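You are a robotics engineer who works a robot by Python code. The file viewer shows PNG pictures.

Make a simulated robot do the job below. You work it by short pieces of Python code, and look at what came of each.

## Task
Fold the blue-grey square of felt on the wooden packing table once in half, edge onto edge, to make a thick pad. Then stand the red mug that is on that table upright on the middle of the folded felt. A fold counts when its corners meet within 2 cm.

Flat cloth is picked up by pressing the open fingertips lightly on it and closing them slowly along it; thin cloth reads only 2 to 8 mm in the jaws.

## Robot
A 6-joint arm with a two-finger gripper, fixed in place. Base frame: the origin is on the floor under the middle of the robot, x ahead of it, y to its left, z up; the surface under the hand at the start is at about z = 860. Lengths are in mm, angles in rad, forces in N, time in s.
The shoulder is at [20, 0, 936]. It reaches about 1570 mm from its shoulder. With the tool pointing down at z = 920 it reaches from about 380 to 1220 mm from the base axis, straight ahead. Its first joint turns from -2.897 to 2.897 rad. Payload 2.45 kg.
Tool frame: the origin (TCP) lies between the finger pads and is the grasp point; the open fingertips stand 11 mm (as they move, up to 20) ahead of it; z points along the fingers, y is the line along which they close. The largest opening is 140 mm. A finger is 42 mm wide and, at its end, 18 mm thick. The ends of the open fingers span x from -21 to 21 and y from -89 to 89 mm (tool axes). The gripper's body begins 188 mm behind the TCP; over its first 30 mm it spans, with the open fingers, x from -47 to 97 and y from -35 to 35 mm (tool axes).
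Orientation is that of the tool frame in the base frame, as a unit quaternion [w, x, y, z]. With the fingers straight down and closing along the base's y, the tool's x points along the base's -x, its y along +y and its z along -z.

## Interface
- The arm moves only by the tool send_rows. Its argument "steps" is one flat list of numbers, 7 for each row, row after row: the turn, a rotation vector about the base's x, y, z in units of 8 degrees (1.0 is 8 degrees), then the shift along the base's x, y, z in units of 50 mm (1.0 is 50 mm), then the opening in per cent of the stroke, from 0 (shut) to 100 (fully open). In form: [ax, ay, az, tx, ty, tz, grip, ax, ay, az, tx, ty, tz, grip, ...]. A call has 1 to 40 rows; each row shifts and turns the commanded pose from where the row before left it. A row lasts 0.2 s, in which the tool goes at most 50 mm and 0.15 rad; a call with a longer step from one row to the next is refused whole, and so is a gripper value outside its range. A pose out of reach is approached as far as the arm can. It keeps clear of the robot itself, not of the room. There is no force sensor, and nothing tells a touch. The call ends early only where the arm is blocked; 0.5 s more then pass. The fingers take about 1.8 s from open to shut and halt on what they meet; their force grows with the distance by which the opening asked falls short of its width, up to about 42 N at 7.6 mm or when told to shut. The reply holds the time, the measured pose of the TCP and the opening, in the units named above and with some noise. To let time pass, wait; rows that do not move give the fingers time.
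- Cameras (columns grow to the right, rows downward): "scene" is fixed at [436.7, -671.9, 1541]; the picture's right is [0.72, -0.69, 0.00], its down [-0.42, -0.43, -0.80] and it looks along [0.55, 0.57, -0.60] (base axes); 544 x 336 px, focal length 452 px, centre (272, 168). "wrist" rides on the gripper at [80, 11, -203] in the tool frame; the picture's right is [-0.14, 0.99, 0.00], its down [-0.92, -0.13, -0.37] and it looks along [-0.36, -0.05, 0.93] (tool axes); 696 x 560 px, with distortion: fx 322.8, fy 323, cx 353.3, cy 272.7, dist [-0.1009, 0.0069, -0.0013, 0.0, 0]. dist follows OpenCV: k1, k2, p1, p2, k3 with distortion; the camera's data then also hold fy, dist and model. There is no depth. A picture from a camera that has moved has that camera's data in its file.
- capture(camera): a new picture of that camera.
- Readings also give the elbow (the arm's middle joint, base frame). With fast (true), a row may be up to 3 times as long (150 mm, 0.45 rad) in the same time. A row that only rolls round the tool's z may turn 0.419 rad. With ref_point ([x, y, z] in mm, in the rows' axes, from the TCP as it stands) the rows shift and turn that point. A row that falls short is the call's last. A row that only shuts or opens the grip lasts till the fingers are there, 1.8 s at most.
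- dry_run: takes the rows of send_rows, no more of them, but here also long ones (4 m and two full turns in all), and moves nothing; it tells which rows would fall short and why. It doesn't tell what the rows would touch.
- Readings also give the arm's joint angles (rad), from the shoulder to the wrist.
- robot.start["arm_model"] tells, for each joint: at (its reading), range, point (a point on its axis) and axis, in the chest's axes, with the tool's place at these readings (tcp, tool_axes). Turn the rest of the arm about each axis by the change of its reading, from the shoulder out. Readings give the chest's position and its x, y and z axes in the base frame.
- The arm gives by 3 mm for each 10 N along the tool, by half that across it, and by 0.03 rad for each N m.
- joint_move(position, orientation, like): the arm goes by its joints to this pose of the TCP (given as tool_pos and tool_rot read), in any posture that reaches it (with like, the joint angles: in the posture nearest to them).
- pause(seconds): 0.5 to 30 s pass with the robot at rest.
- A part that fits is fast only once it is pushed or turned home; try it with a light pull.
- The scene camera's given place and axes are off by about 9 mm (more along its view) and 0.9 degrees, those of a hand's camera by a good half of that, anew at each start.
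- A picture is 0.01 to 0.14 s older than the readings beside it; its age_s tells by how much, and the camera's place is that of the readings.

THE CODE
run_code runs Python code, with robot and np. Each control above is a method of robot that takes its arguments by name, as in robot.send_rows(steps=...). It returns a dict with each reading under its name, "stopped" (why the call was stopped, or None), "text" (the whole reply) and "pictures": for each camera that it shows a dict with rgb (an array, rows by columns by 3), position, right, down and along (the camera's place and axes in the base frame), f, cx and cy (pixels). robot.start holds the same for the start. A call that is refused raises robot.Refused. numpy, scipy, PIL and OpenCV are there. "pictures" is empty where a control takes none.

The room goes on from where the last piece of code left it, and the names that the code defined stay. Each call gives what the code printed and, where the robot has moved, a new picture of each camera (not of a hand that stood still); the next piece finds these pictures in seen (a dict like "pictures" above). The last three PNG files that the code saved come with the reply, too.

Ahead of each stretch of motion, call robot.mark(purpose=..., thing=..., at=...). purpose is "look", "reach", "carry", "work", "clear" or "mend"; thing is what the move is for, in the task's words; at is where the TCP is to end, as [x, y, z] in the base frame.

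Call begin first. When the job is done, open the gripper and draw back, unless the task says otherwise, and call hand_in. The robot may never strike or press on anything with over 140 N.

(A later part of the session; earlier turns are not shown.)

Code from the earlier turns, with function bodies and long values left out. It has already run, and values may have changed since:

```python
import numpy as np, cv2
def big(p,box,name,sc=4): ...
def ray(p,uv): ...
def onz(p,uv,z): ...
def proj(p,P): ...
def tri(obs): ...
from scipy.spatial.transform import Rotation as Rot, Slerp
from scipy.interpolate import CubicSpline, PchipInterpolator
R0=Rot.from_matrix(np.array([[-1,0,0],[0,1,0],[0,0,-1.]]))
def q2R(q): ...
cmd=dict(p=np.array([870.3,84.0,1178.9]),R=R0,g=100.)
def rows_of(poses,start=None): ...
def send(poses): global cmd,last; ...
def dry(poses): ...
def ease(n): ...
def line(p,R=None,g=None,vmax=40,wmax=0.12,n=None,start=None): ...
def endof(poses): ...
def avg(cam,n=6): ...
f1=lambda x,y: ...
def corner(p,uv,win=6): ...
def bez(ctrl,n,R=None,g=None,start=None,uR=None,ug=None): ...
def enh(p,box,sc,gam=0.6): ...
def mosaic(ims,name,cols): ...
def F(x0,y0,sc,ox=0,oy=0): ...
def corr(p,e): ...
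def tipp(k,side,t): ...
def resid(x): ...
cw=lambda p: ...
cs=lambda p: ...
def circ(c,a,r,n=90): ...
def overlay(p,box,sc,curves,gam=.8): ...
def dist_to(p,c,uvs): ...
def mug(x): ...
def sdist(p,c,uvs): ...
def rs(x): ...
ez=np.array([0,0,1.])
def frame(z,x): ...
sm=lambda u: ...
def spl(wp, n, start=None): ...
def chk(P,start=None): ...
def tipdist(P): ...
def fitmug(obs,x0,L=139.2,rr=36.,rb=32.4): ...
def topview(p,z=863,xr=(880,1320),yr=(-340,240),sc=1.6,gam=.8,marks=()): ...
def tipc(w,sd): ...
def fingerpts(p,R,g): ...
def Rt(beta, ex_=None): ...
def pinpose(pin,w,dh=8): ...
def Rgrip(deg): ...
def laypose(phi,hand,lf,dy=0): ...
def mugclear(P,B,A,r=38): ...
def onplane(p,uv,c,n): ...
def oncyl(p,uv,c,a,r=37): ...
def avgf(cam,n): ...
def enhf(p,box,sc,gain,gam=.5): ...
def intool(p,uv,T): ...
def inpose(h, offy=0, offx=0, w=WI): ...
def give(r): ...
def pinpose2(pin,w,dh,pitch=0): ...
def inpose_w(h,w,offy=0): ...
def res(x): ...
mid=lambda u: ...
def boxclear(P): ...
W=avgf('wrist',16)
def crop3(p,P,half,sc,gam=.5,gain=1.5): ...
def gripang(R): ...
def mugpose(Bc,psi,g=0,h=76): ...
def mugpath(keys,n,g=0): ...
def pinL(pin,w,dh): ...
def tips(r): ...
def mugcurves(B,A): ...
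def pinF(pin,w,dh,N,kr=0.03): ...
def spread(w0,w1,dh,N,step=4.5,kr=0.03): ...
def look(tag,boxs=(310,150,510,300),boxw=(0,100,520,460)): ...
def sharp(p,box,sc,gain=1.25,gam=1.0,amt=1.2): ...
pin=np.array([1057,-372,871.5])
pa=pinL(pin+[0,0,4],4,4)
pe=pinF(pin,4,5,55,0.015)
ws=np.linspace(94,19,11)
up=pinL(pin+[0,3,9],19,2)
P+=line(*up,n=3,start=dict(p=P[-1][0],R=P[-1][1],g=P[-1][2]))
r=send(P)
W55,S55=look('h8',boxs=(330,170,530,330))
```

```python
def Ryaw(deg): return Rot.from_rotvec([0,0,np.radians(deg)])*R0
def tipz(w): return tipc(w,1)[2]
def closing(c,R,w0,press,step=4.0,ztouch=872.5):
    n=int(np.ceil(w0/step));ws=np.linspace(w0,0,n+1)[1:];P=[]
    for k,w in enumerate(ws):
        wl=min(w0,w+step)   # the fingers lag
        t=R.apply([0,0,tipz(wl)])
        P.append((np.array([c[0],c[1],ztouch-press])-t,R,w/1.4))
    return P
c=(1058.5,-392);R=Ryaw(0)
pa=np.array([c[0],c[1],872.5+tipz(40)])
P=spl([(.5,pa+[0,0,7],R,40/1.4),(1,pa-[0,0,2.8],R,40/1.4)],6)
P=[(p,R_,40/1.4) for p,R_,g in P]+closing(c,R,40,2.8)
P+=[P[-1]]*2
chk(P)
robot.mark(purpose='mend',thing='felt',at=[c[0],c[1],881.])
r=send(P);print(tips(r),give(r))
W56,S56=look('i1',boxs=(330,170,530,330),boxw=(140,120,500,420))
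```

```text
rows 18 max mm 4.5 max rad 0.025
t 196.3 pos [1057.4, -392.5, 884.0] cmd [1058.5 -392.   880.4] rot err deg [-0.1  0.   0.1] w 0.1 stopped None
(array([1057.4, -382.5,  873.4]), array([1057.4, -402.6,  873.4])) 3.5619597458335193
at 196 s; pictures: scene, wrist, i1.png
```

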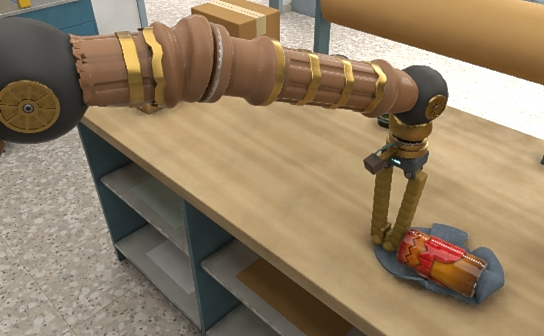

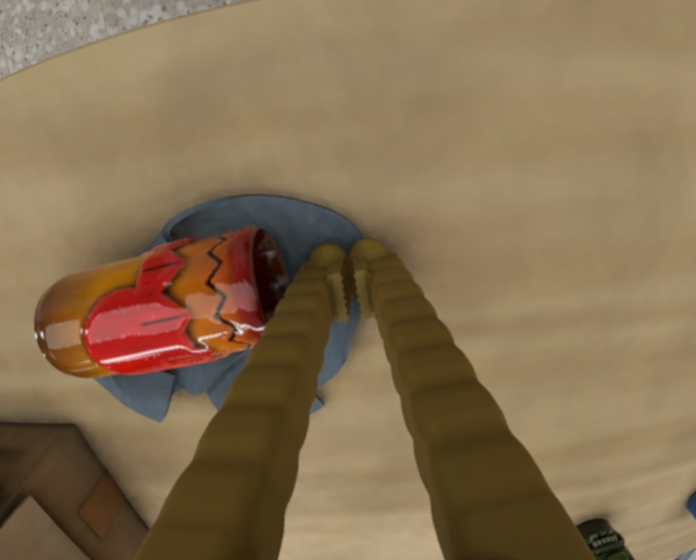

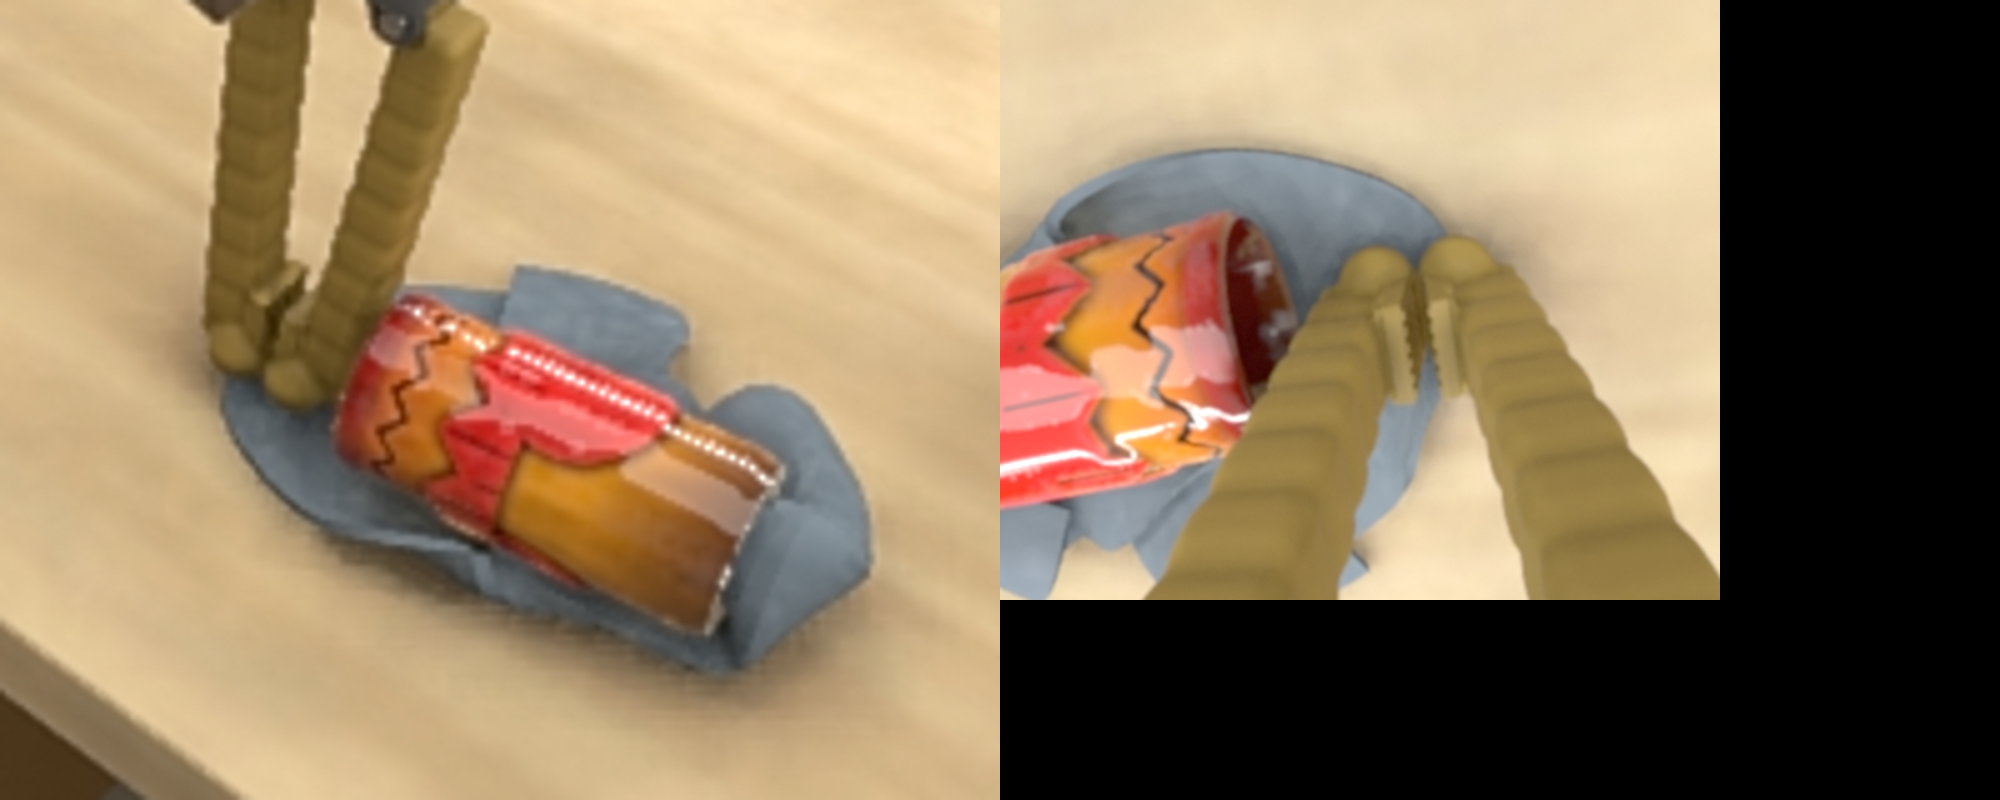

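View /workdir/runs/start0/i1.png

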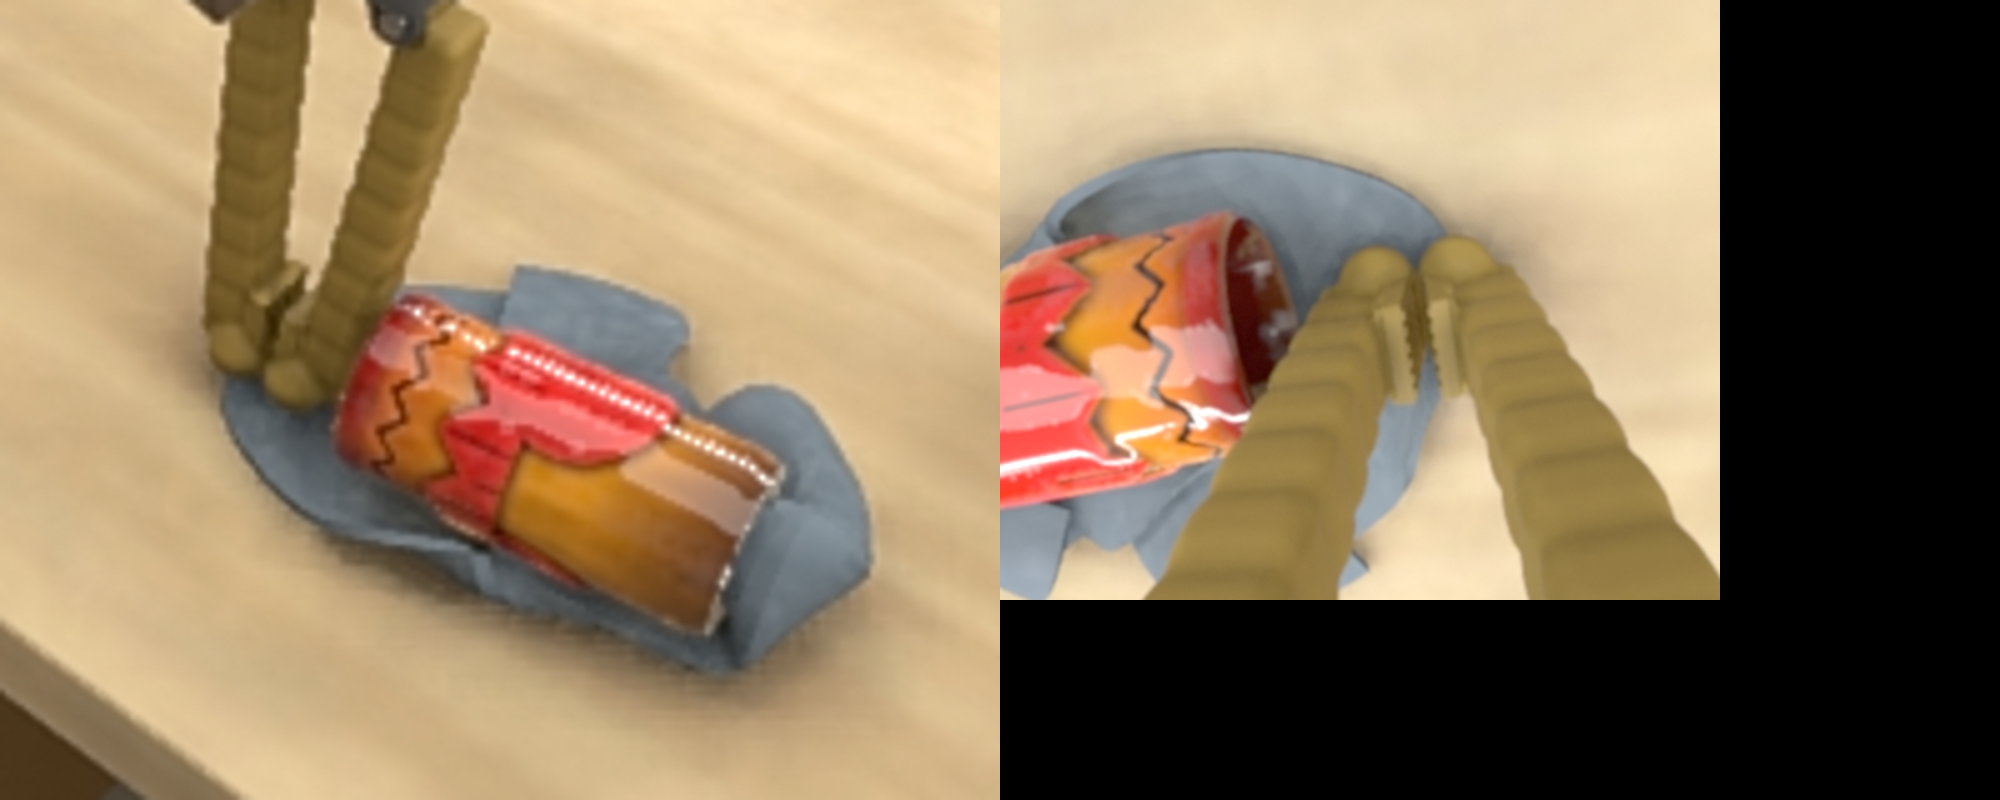

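```python
from math import comb
def bezpts(C,m=600):
    C=np.array(C,float);k=len(C)-1;t=np.linspace(0,1,m)
    X=sum(comb(k,i)*((1-t)**(k-i)*t**i)[:,None]*C[i] for i in range(k+1));return X,np.r_[0,np.cumsum(np.linalg.norm(np.diff(X,axis=0),axis=1))]
X,L=bezpts([(1058.5,-392),(1075,-290),(1150,-190),(945,15)])
tr=np.array([1066,-540.]);hs=[]
for x in X:
    d=x-tr;d/=np.linalg.norm(d);tr=x-150*d;hs.append(np.degrees(np.arctan2(-d[0],d[1])))
hs=np.array(hs);print(L[-1],hs[::60].round(),hs[-1],tr)
def dragrows(s0,s1,n,z):
    out=[]
    for u in ease(n):
        s=s0+(s1-s0)*u;out.append((np.array([np.interp(s,L,X[:,0]),np.interp(s,L,X[:,1]),z]),Ryaw(np.interp(s,L,hs)-hs[0]*(1-min(1,s/60))),0))
    return out
P=dragrows(0,80,9,879.4);chk(P)
robot.mark(purpose='mend',thing='felt',at=[945.,15.,880.])
r=send(P);print(tips(r),give(r))
W57,S57=look('i2',boxs=(300,150,500,310),boxw=(0,120,500,460))
```

```text
453.1585249989746 [ 3.  0. -3. -5. -5. -4. -1.  5. 12. 20.] 29.329843837462633 [1018.5 -115.8]
rows 9 max mm 13.9 max rad 0.014
t 198.6 pos [1074.3, -316.8, 883.4] cmd [1076.6 -314.1  879.4] rot err deg [-0.3  0.   0.3] w 0.1 stopped None
(array([1074.9, -306.8,  872.7]), array([1073.7, -326.9,  872.8])) 4.0
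at 199 s; pictures: scene, wrist, i2.png
```

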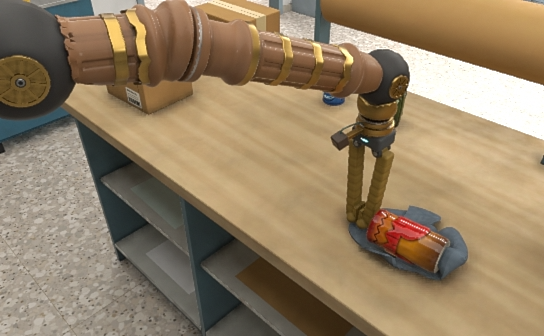

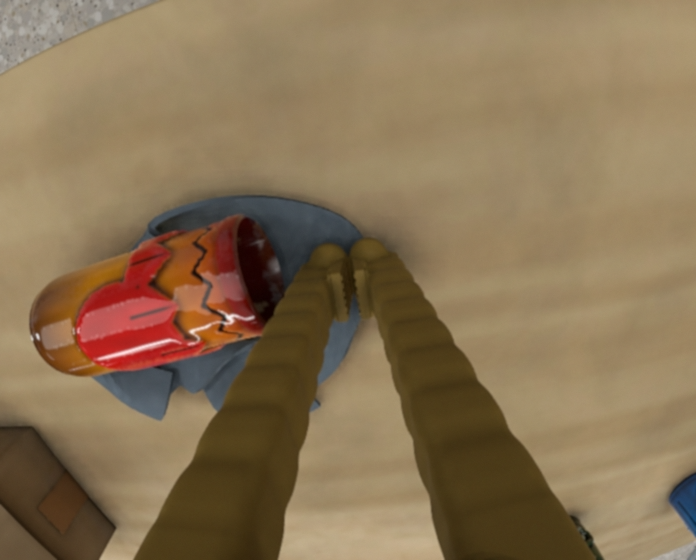

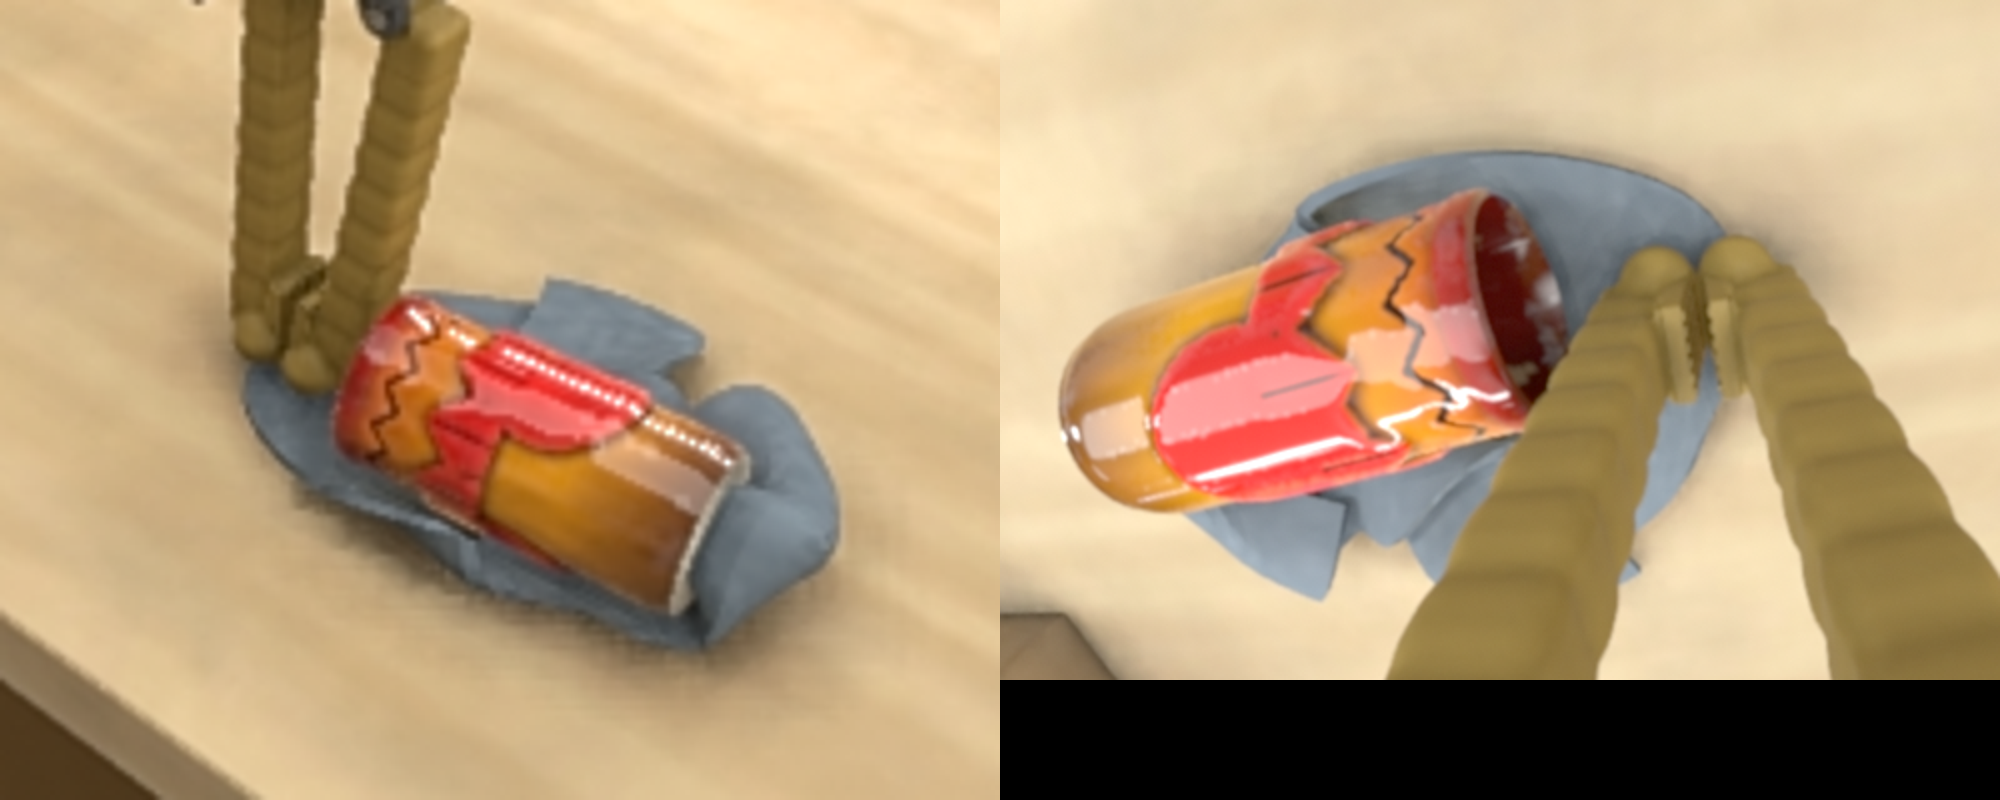

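```python
P=dragrows(80,L[-1],24,879.6);chk(P)
r=send(P);print(tips(r),give(r))
W58,S58=look('i3',boxs=(180,90,380,250),boxw=(0,100,560,500))
mosaic([topview(cw(W58),865,(860,1240),(-300,100),2.4),topview(cs(S58),865,(860,1240),(-300,100),2.4)],'i4.png',2)
```

```text
rows 24 max mm 24.3 max rad 0.057
t 203.7 pos [944.9, 13.3, 884.1] cmd [945.   15.  879.6] rot err deg [-0.1 -0.4 -0.4] w 0.1 stopped None
(array([940.1,  22.1, 873.4]), array([949.8,   4.5, 873.5])) 4.5
at 204 s; pictures: scene, wrist, i4.png
```

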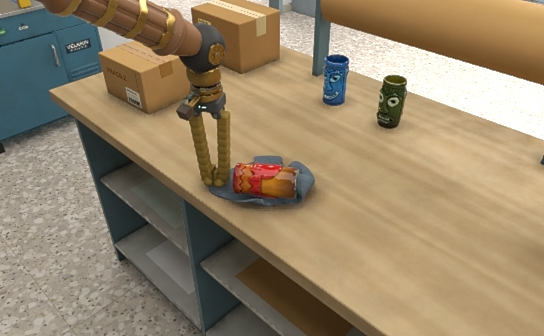

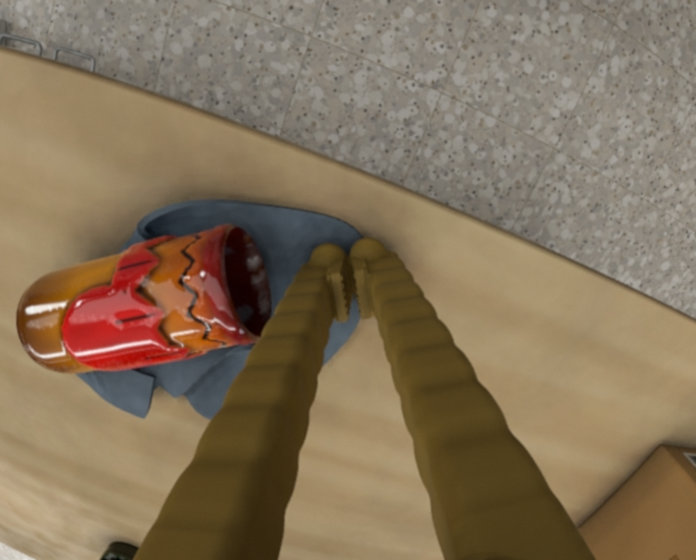

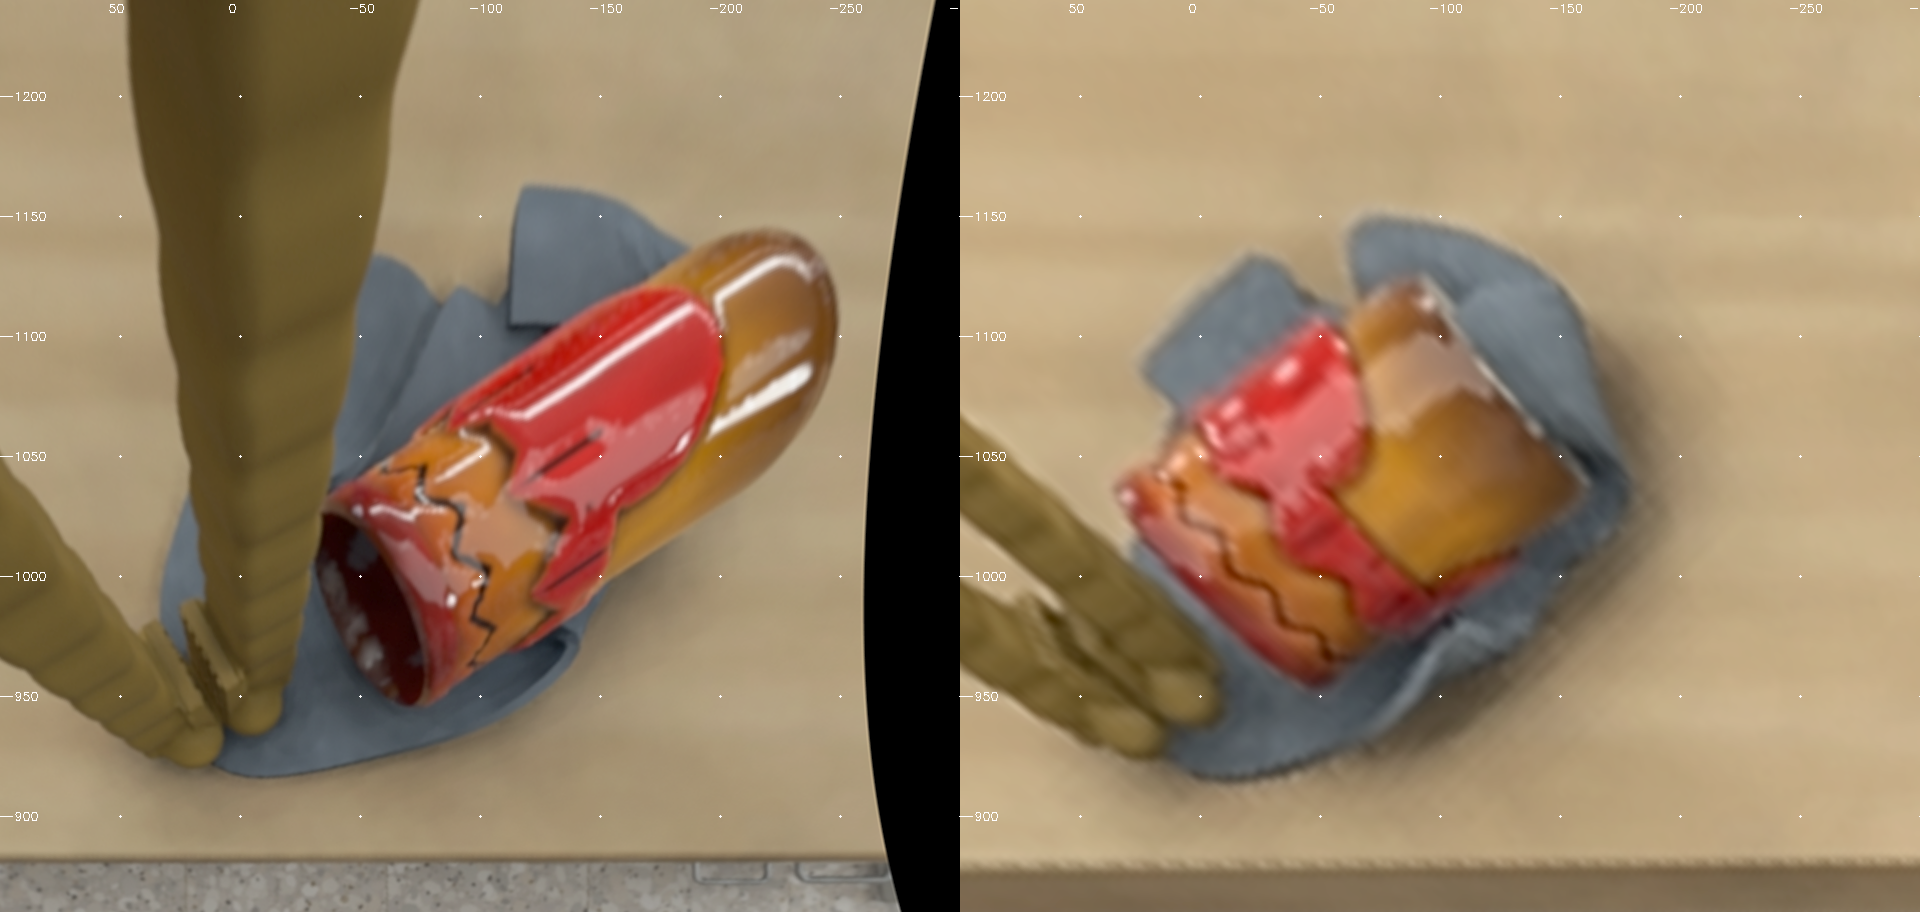

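```python
W58=avgf('wrist',6);S58=avgf('scene',16)
mosaic([enhf(S58,(195,135,335,225),8,1.3,.9),enhf(W58,(0,180,380,440),3,1.7,.7)],'i5.png',2)
```

```text
at 204 s; pictures: none, as the robot has not moved
```

View /workdir/runs/start0/i5.png

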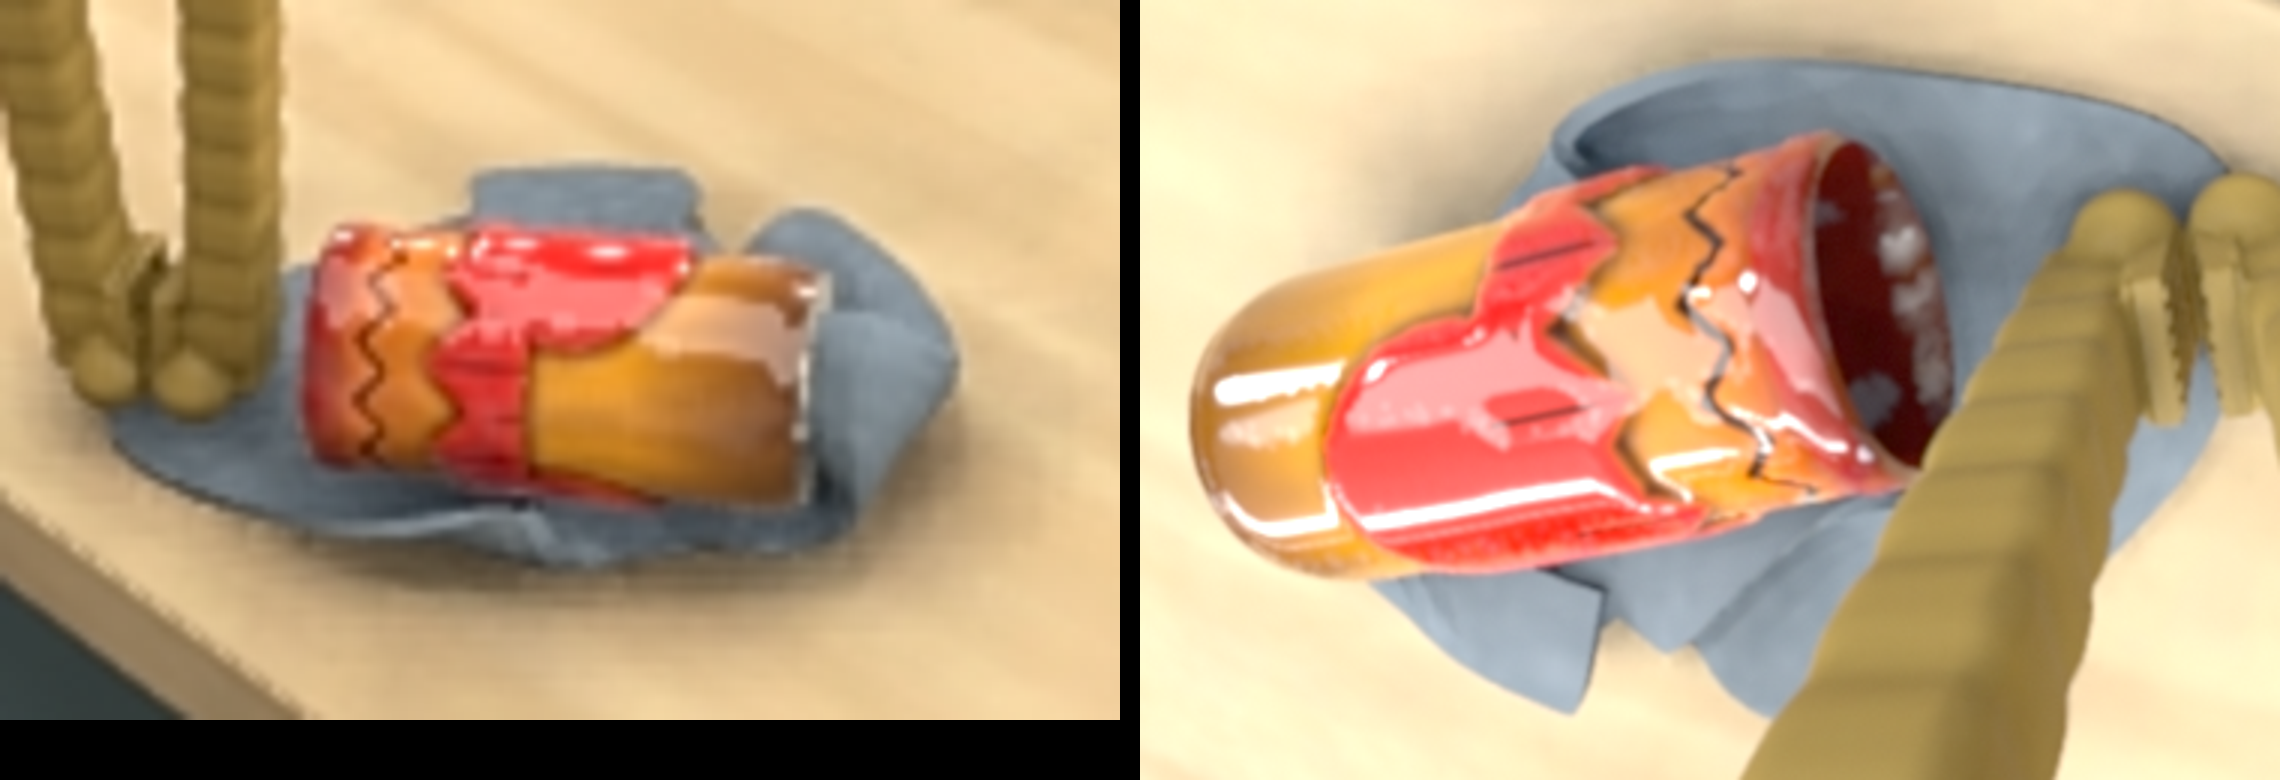

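```python
C,CS_=cw(W58),cs(S58);fs=F(195,135,8);fw=F(0,180,3,1140)
Bm,Am=fitmug([(C,'rim',[fw(*x) for x in [(1835,131),(1880,150),(1925,230),(1952,340),(1810,190),(1815,300),(1850,420)]],1),(C,'base',[fw(*x) for x in [(1190,410),(1205,345),(1250,295),(1205,490),(1245,545)]],1),
 (CS_,'base',[fs(*x) for x in [(803,500),(810,430),(815,350),(828,285)]],1),(CS_,'rim',[fs(*x) for x in [(303,400),(305,320),(325,240),(350,224),(312,452)]],1)],[1065,-150,915,-0.6,.8,-0.1])
print('mouth',Bm+139*Am,'grip',Bm+76*Am,'heading',np.degrees(np.arctan2(-Am[0],Am[1])))
def Rlean(hd,lean):
    # closing across the heading; the hand's top leans toward the heading by lean (deg); camera on the heading's side
    h=np.array([-np.sin(np.radians(hd)),np.cos(np.radians(hd)),0]);a=np.radians(lean)
    return frame(-(np.sin(a)*h+np.cos(a)*ez),np.cos(a)*h-np.sin(a)*ez)
hd=np.degrees(np.arctan2(-Am[0],Am[1]));h=np.array([-np.sin(np.radians(hd)),np.cos(np.radians(hd)),0])
pg=Bm+76*Am+[0,0,2];Rg=Rlean(hd,48);zg=Rg.apply([0,0,1])
Rmid=Slerp([0,1],Rot.concatenate([cmd['R'],Rg]))
P=spl([(.14,cmd['p']+[-2,3,32],Rmid(.04),0),(.42,cmd['p']+[8,-8,92],Rmid(.42),45),(.74,pg-zg*62+[0,0,14],Rmid(.94),80),(1,pg,Rg,80)],24)
chk(P);print(mugclear(P,Bm,Am).round())
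print(robot.dry_run(steps=rows_of(P)[0])['text'])
```

```text
base [1037.8 -162.8  909.5] axis [-0.541, 0.84, -0.043] elev -2.5 rin 31.5 [ 0.   0.5 -0.5 -0.1  0.1 -0.3 -0.5  0.5 -0.8 -0.2  0.9 -0.   0.8  0.2
 -1.2 -1.5  0.3 -0.8 -0.6 -0.4 -0.2 -0.7  0. ]
mouth [962.7 -46.  903.5] grip [996.7 -99.  906.2] heading 32.757807704271436
rows 24 max mm 15.9 max rad 0.142
[30. 32. 33. 34. 30. 26. 19. 16. 18. 20. 19. 20. 23. 27. 30. 33. 31. 30.
 26. 21. 17. 16. 15. 14.]
every row is in reach
at 204 s; pictures: scene, wrist
```

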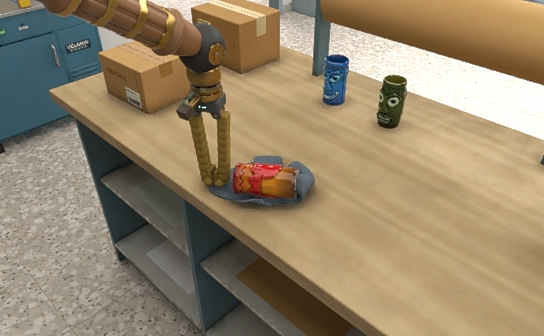

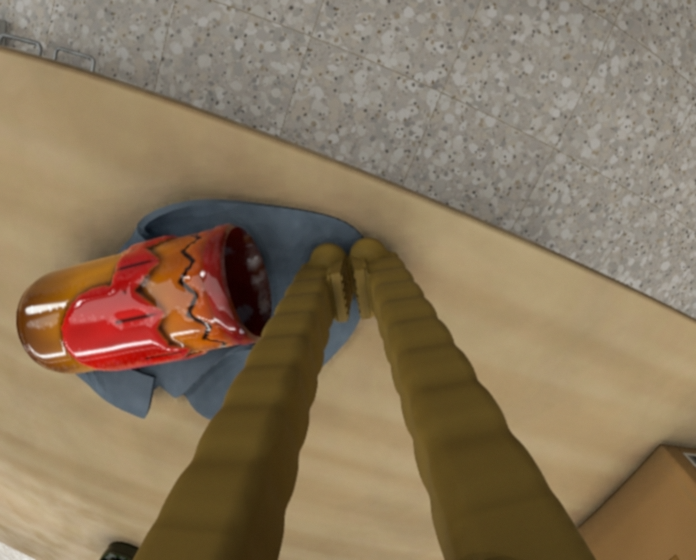

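```python
Rg=Rlean(hd,54);zg=Rg.apply([0,0,1])
Rmid=Slerp([0,1],Rot.concatenate([cmd['R'],Rg]))
P=spl([(.14,cmd['p']+[-2,3,32],Rmid(.04),0),(.42,cmd['p']+[8,-8,92],Rmid(.42),45),(.74,pg-zg*56+[0,0,22],Rmid(.94),80),(1,pg,Rg,80)],25)
chk(P);print(mugclear(P,Bm,Am).round())
for hd2 in (20,10,0):
    Q=P+[(np.array([1100,-230,950.]),Rlean(hd2,-38),0)]
    print(hd2,robot.dry_run(steps=rows_of(Q)[0])['text'][:300])
robot.mark(purpose='mend',thing='red mug',at=[float(v) for v in pg])
r=send(P)
W59,S59=look('i6',boxs=(160,90,360,250),boxw=(100,40,600,420))
```

```text
rows 25 max mm 15.0 max rad 0.141
[30. 31. 33. 34. 31. 27. 20. 17. 18. 20. 20. 20. 22. 25. 28. 31. 31. 30.
 28. 24. 20. 17. 16. 14. 13.]
20 every row is in reach
10 every row is in reach
0 every row is in reach
t 209.0 pos [994.9, -99.4, 908.9] cmd [996.7 -99.  908.2] rot err deg [ 0.  -0.   0.1] w 111.7 stopped None
at 209 s; pictures: scene, wrist, i6.png
```

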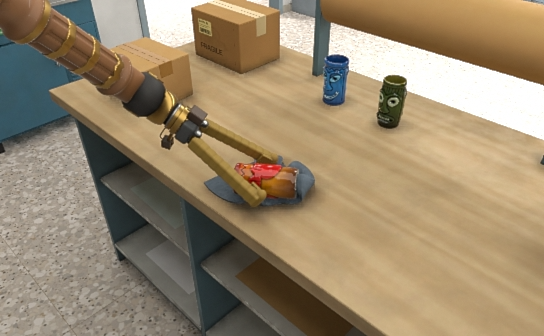

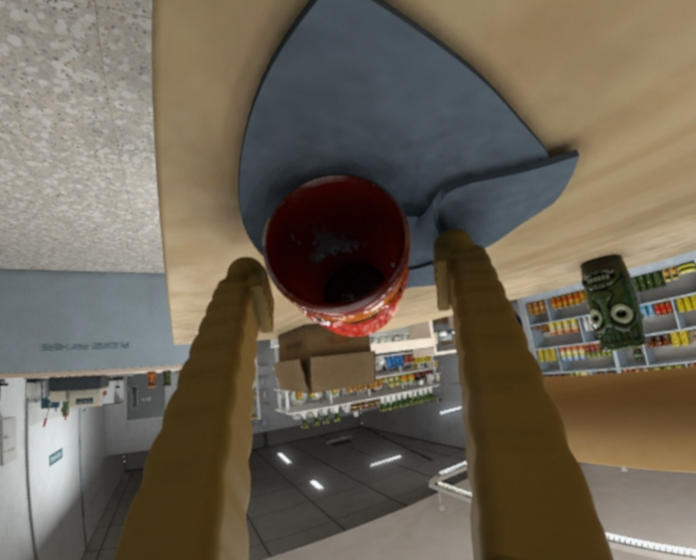

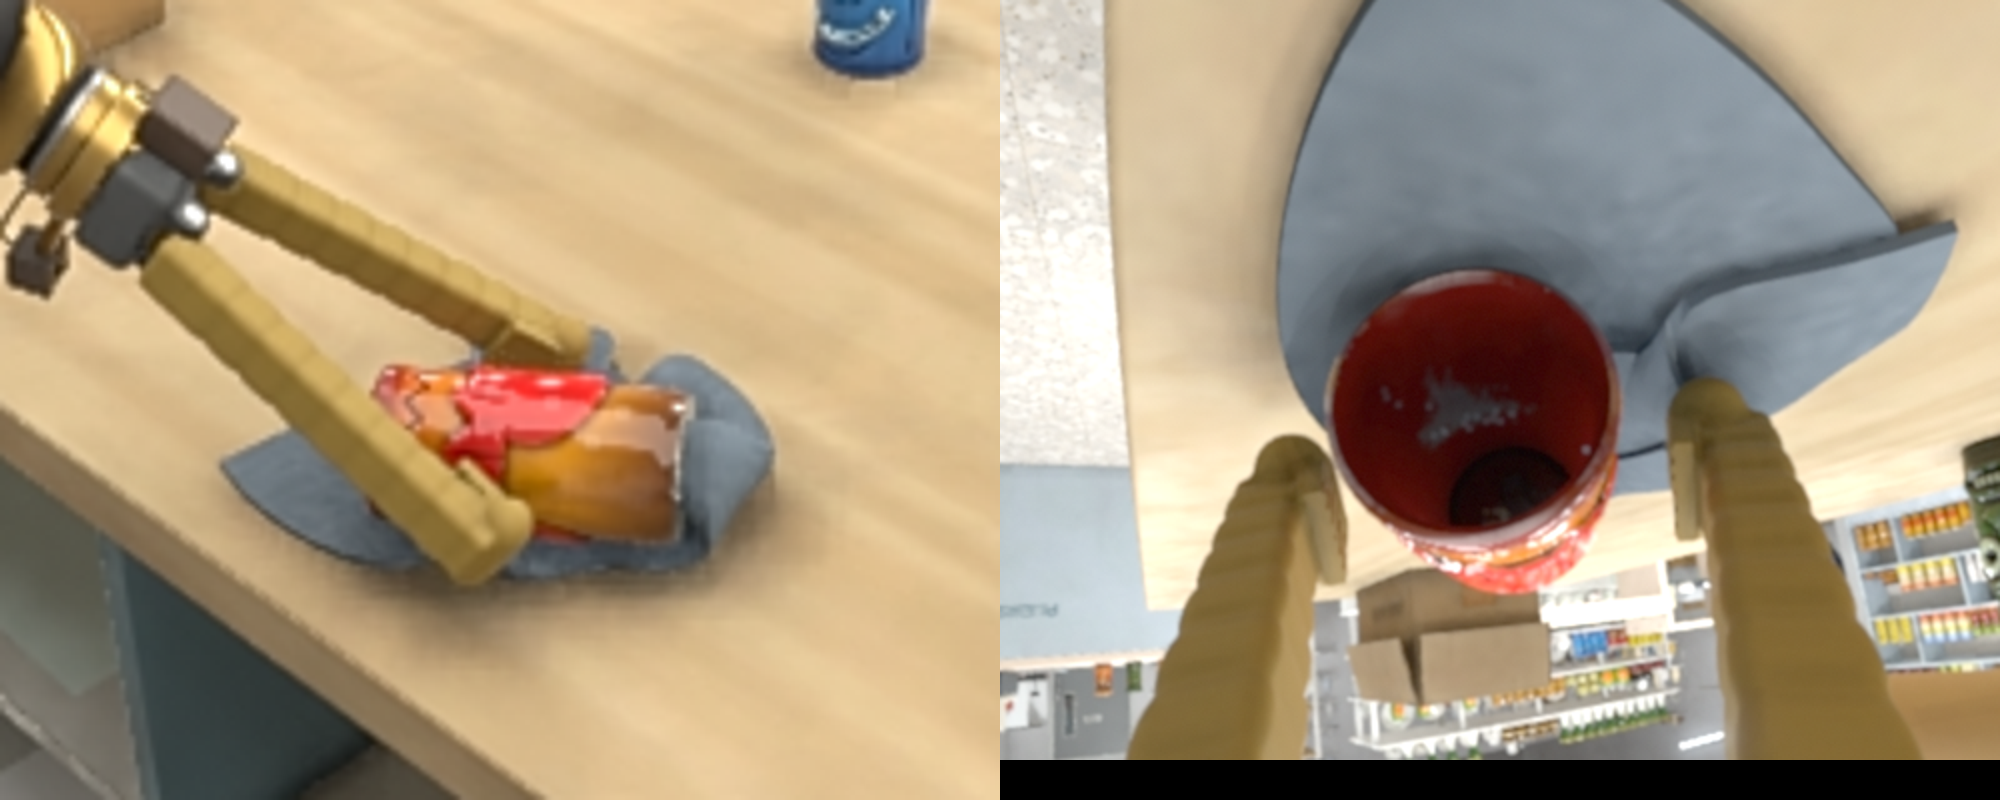

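```python
W59=avgf('wrist',40)
mosaic([enhf(W59,(300,235,410,325),9,6,.6),enhf(W,(300,235,410,325),9,6,.6)],'i7.png',2)
a=W59['f32'];print(a[268:304:3,330:385:6].round().astype(int).reshape(12,-1))
```

```text
[[ 17   1   1  12   1   1   4   1   1   4   1   1   4   1   1   5   1   1
    4   1   1   4   0   0  20   2   2  29   3   1]
 [ 15   1   1   6   1   1   4   1   1   5   1   1   5   1   1   6   1   1
    6   1   1   4   1   1   8   1   0  27   2   1]
 [ 13   1   1   3   1   1   5   1   1   6   1   1   5   1   1   6   1   1
    6   1   1   7   1   1   3   1   1  24   3   2]
 [  8   1   1   5   1   1   6   1   1   6   1   1   4   1   1   5   1   2
    7   1   1   8   2   1   6   1   1  16   1   1]
 [  4   1   1   6   1   1   6   1   1   5   1   1   5   3   3   4   2   2
    7   2   1   9   2   1   8   2   2  23   3   2]
 [  4   1   1   6   1   1   7   1   1   6   1   1   5   3   3   4   2   2
    6   2   2   9   2   2  10   2   1  37   6   3]
 [  5   1   1   6   1   1   7   1   1   7   1   1   5   3   2   5   2   2
    7   4   4  10   4   4  27   6   5  52  17   9]
 [  5   1   1   7   1   1   8   1   1   7   1   1   6   2   2   8   4   4
    7   3   3  15   5   5  41  12   8  58  23  16]
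 [  6   1   1   7   1   1   8   1   1   9   3   2   7   4   4   9   5   5
   10   4   4  33   9   6  65  37  32  76  41  37]
 [  7   1   1   8   1   1  16   9   6  20  14  11  12   8   6  11   5   5
   30  10   8  63  39  35  73  44  38 155 125 120]
 [  7   1   1   8   1   1  10   3   2  13   5   3  19  11   9  27   7   6
   69  47  44  93  71  67  98  60  56 147  99  82]
 [  9   1   0  11   1   0  19   8   7  25   9   7  32  11   9  75  56  54
  104  85  81  95  59  56 138  99  94 188 126  95]]
at 209 s; pictures: i7.png
```

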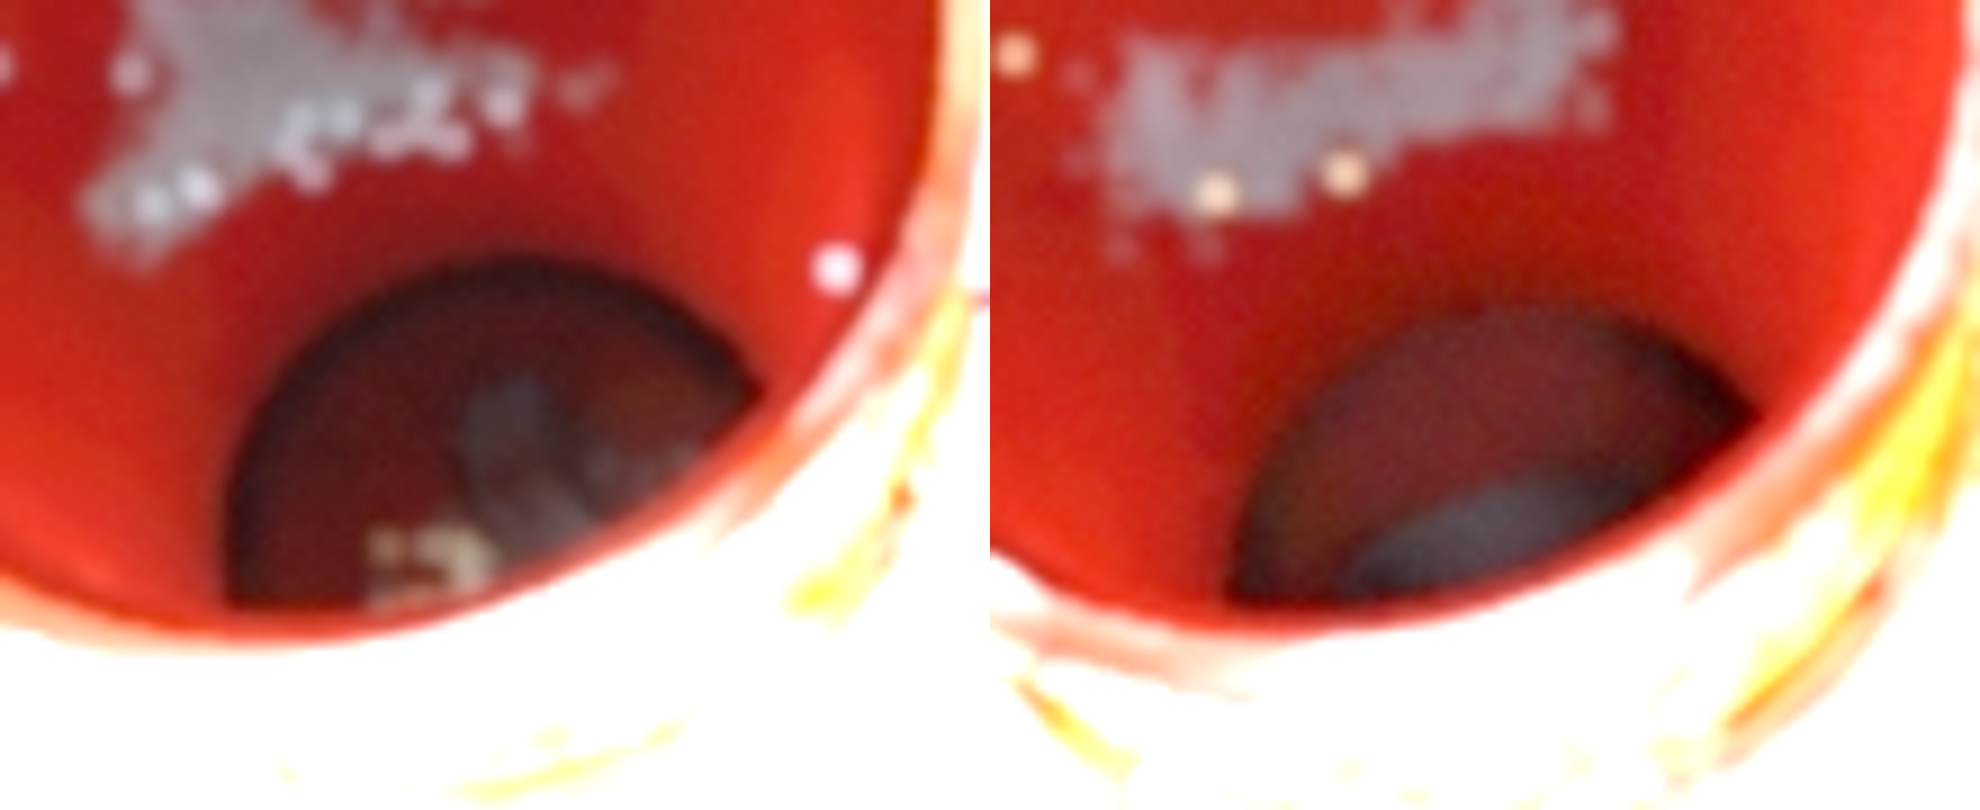

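View /workdir/runs/start0/i7.png

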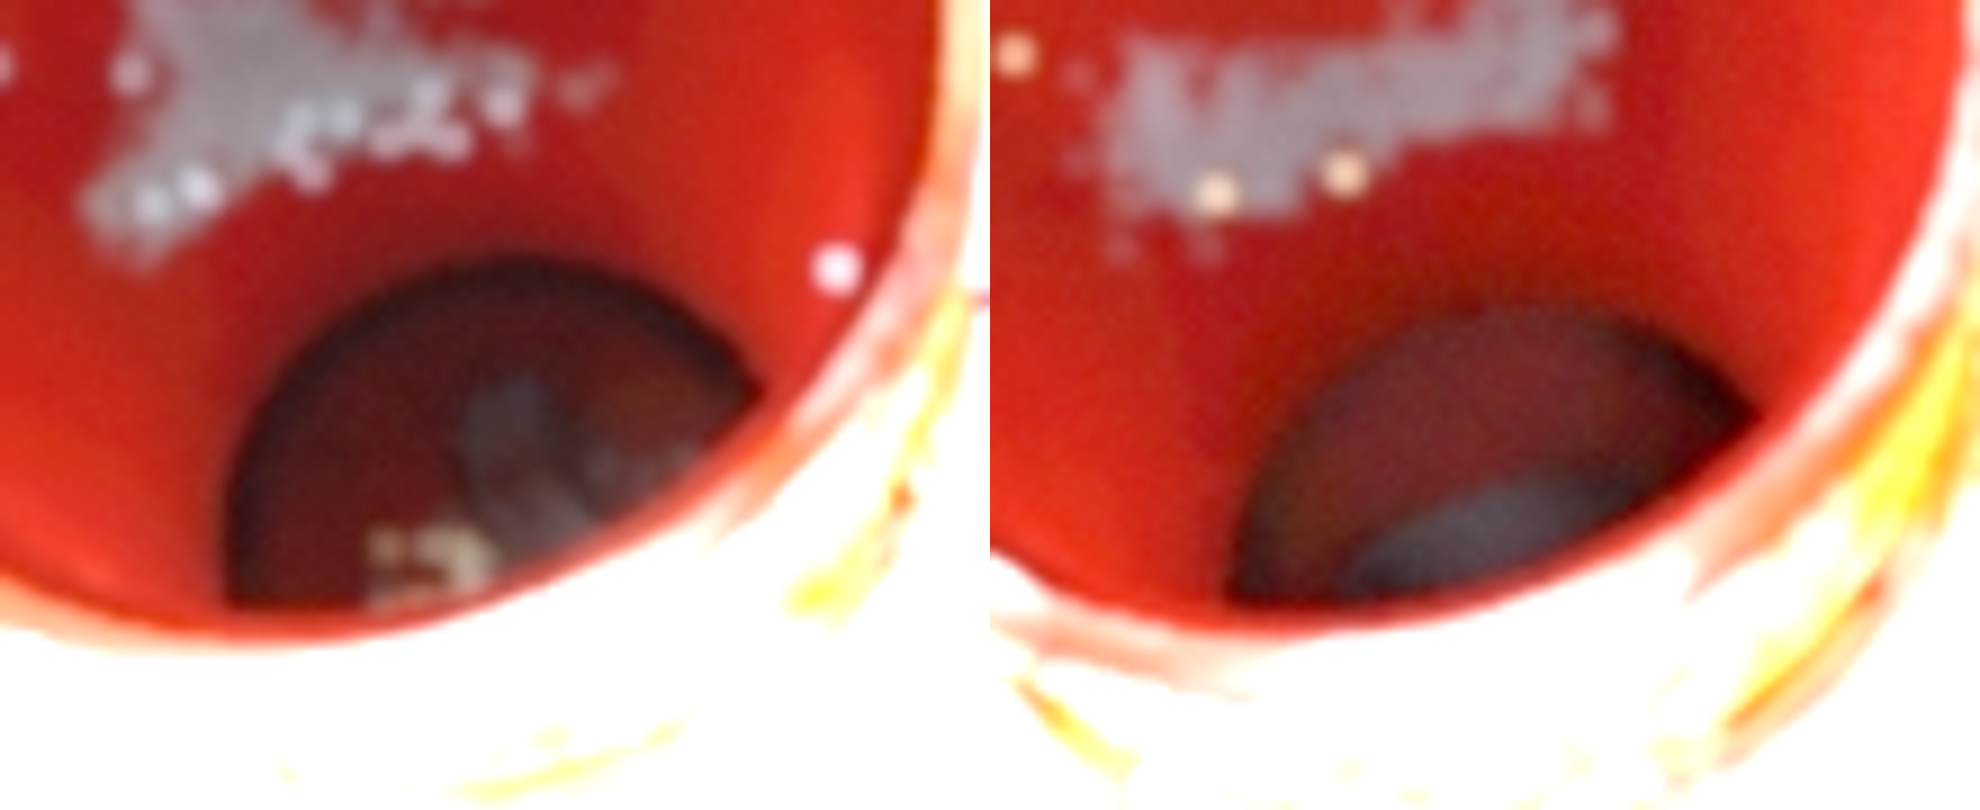

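```python
pg2=cmd['p']+[0,0,3]
r=send([(pg2,cmd['R'],80),(pg2,cmd['R'],0)])
elev0=np.degrees(np.arcsin(Am[2]));lean0=54
Boff=cmd['R'].inv().apply(Bm-pg2);Aoff=cmd['R'].inv().apply(Am)
print(Boff,Aoff)
def mugpose2(Bc,hd_,elev,g=0):
    R=Rlean(hd_,lean0-(elev-elev0));return (np.array(Bc,float)-R.apply(Boff),R,g)
def mugpath2(keys,n):
    K=np.array(keys,float);T=K[:,0]
    d=PchipInterpolator(T,K[:,1:]).derivative()(T);d[0]=0;d[-1]=0
    from scipy.interpolate import CubicHermiteSpline
    Z=CubicHermiteSpline(T,K[:,1:],d)(np.arange(1,n+1)/n)
    return [mugpose2(z[:3],z[3],z[4]) for z in Z],Z
P,Z=mugpath2([[0,*Bm,hd,elev0],[.35,1058,-190,926,30,22],[.7,1088,-222,915,20,68],[1,1102,-238,893,14,90]],21)
chk(P)
t=robot.dry_run(steps=rows_of(P)[0])['text'];print(t)
if 'every row is in reach' in t and 70<r['width']<82:
    robot.mark(purpose='mend',thing='red mug',at=[float(v) for v in P[-1][0]])
    r=send(P);print(give(r))
    W60,S60=look('i8',boxs=(180,90,400,250),boxw=(100,0,600,460))
```

```text
t 211.5 pos [994.6, -98.4, 911.6] cmd [996.7 -99.  911.2] rot err deg [0.  0.1 0.2] w 73.8 stopped None
[-43.2   0.   62.4] [ 0.6 -0.  -0.8]
rows 21 max mm 14.6 max rad 0.128
every row is in reach
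t 216.1 pos [1101.1, -243.8, 968.0] cmd [1103.2 -242.8  968.8] rot err deg [ 0.1  0.  -0.2] w 73.8 stopped None
-0.35572076214639065
at 216 s; pictures: scene, wrist
```

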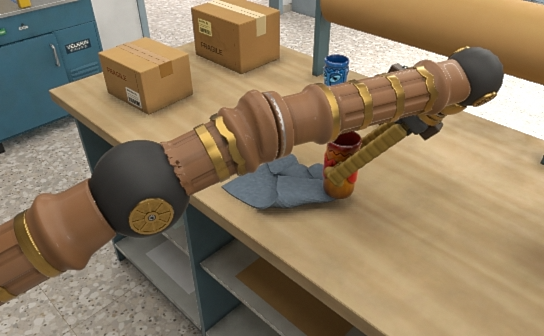

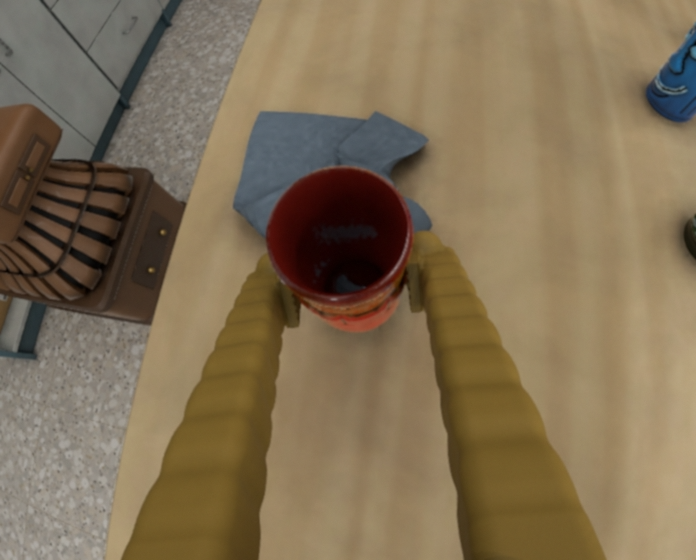

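```python
W60=avgf('wrist',20);S60=avgf('scene',20)
mosaic([sharp(S60,(210,120,380,225),7,1.5),enhf(W60,(210,90,460,340),4,2.2,.6)],'i9.png',2)
mosaic([topview(cw(W60),865,(860,1240),(-300,100),2.4),topview(cs(S60),865,(860,1240),(-300,100),2.4)],'i10.png',2)
```

```text
at 216 s; pictures: i10.png
```

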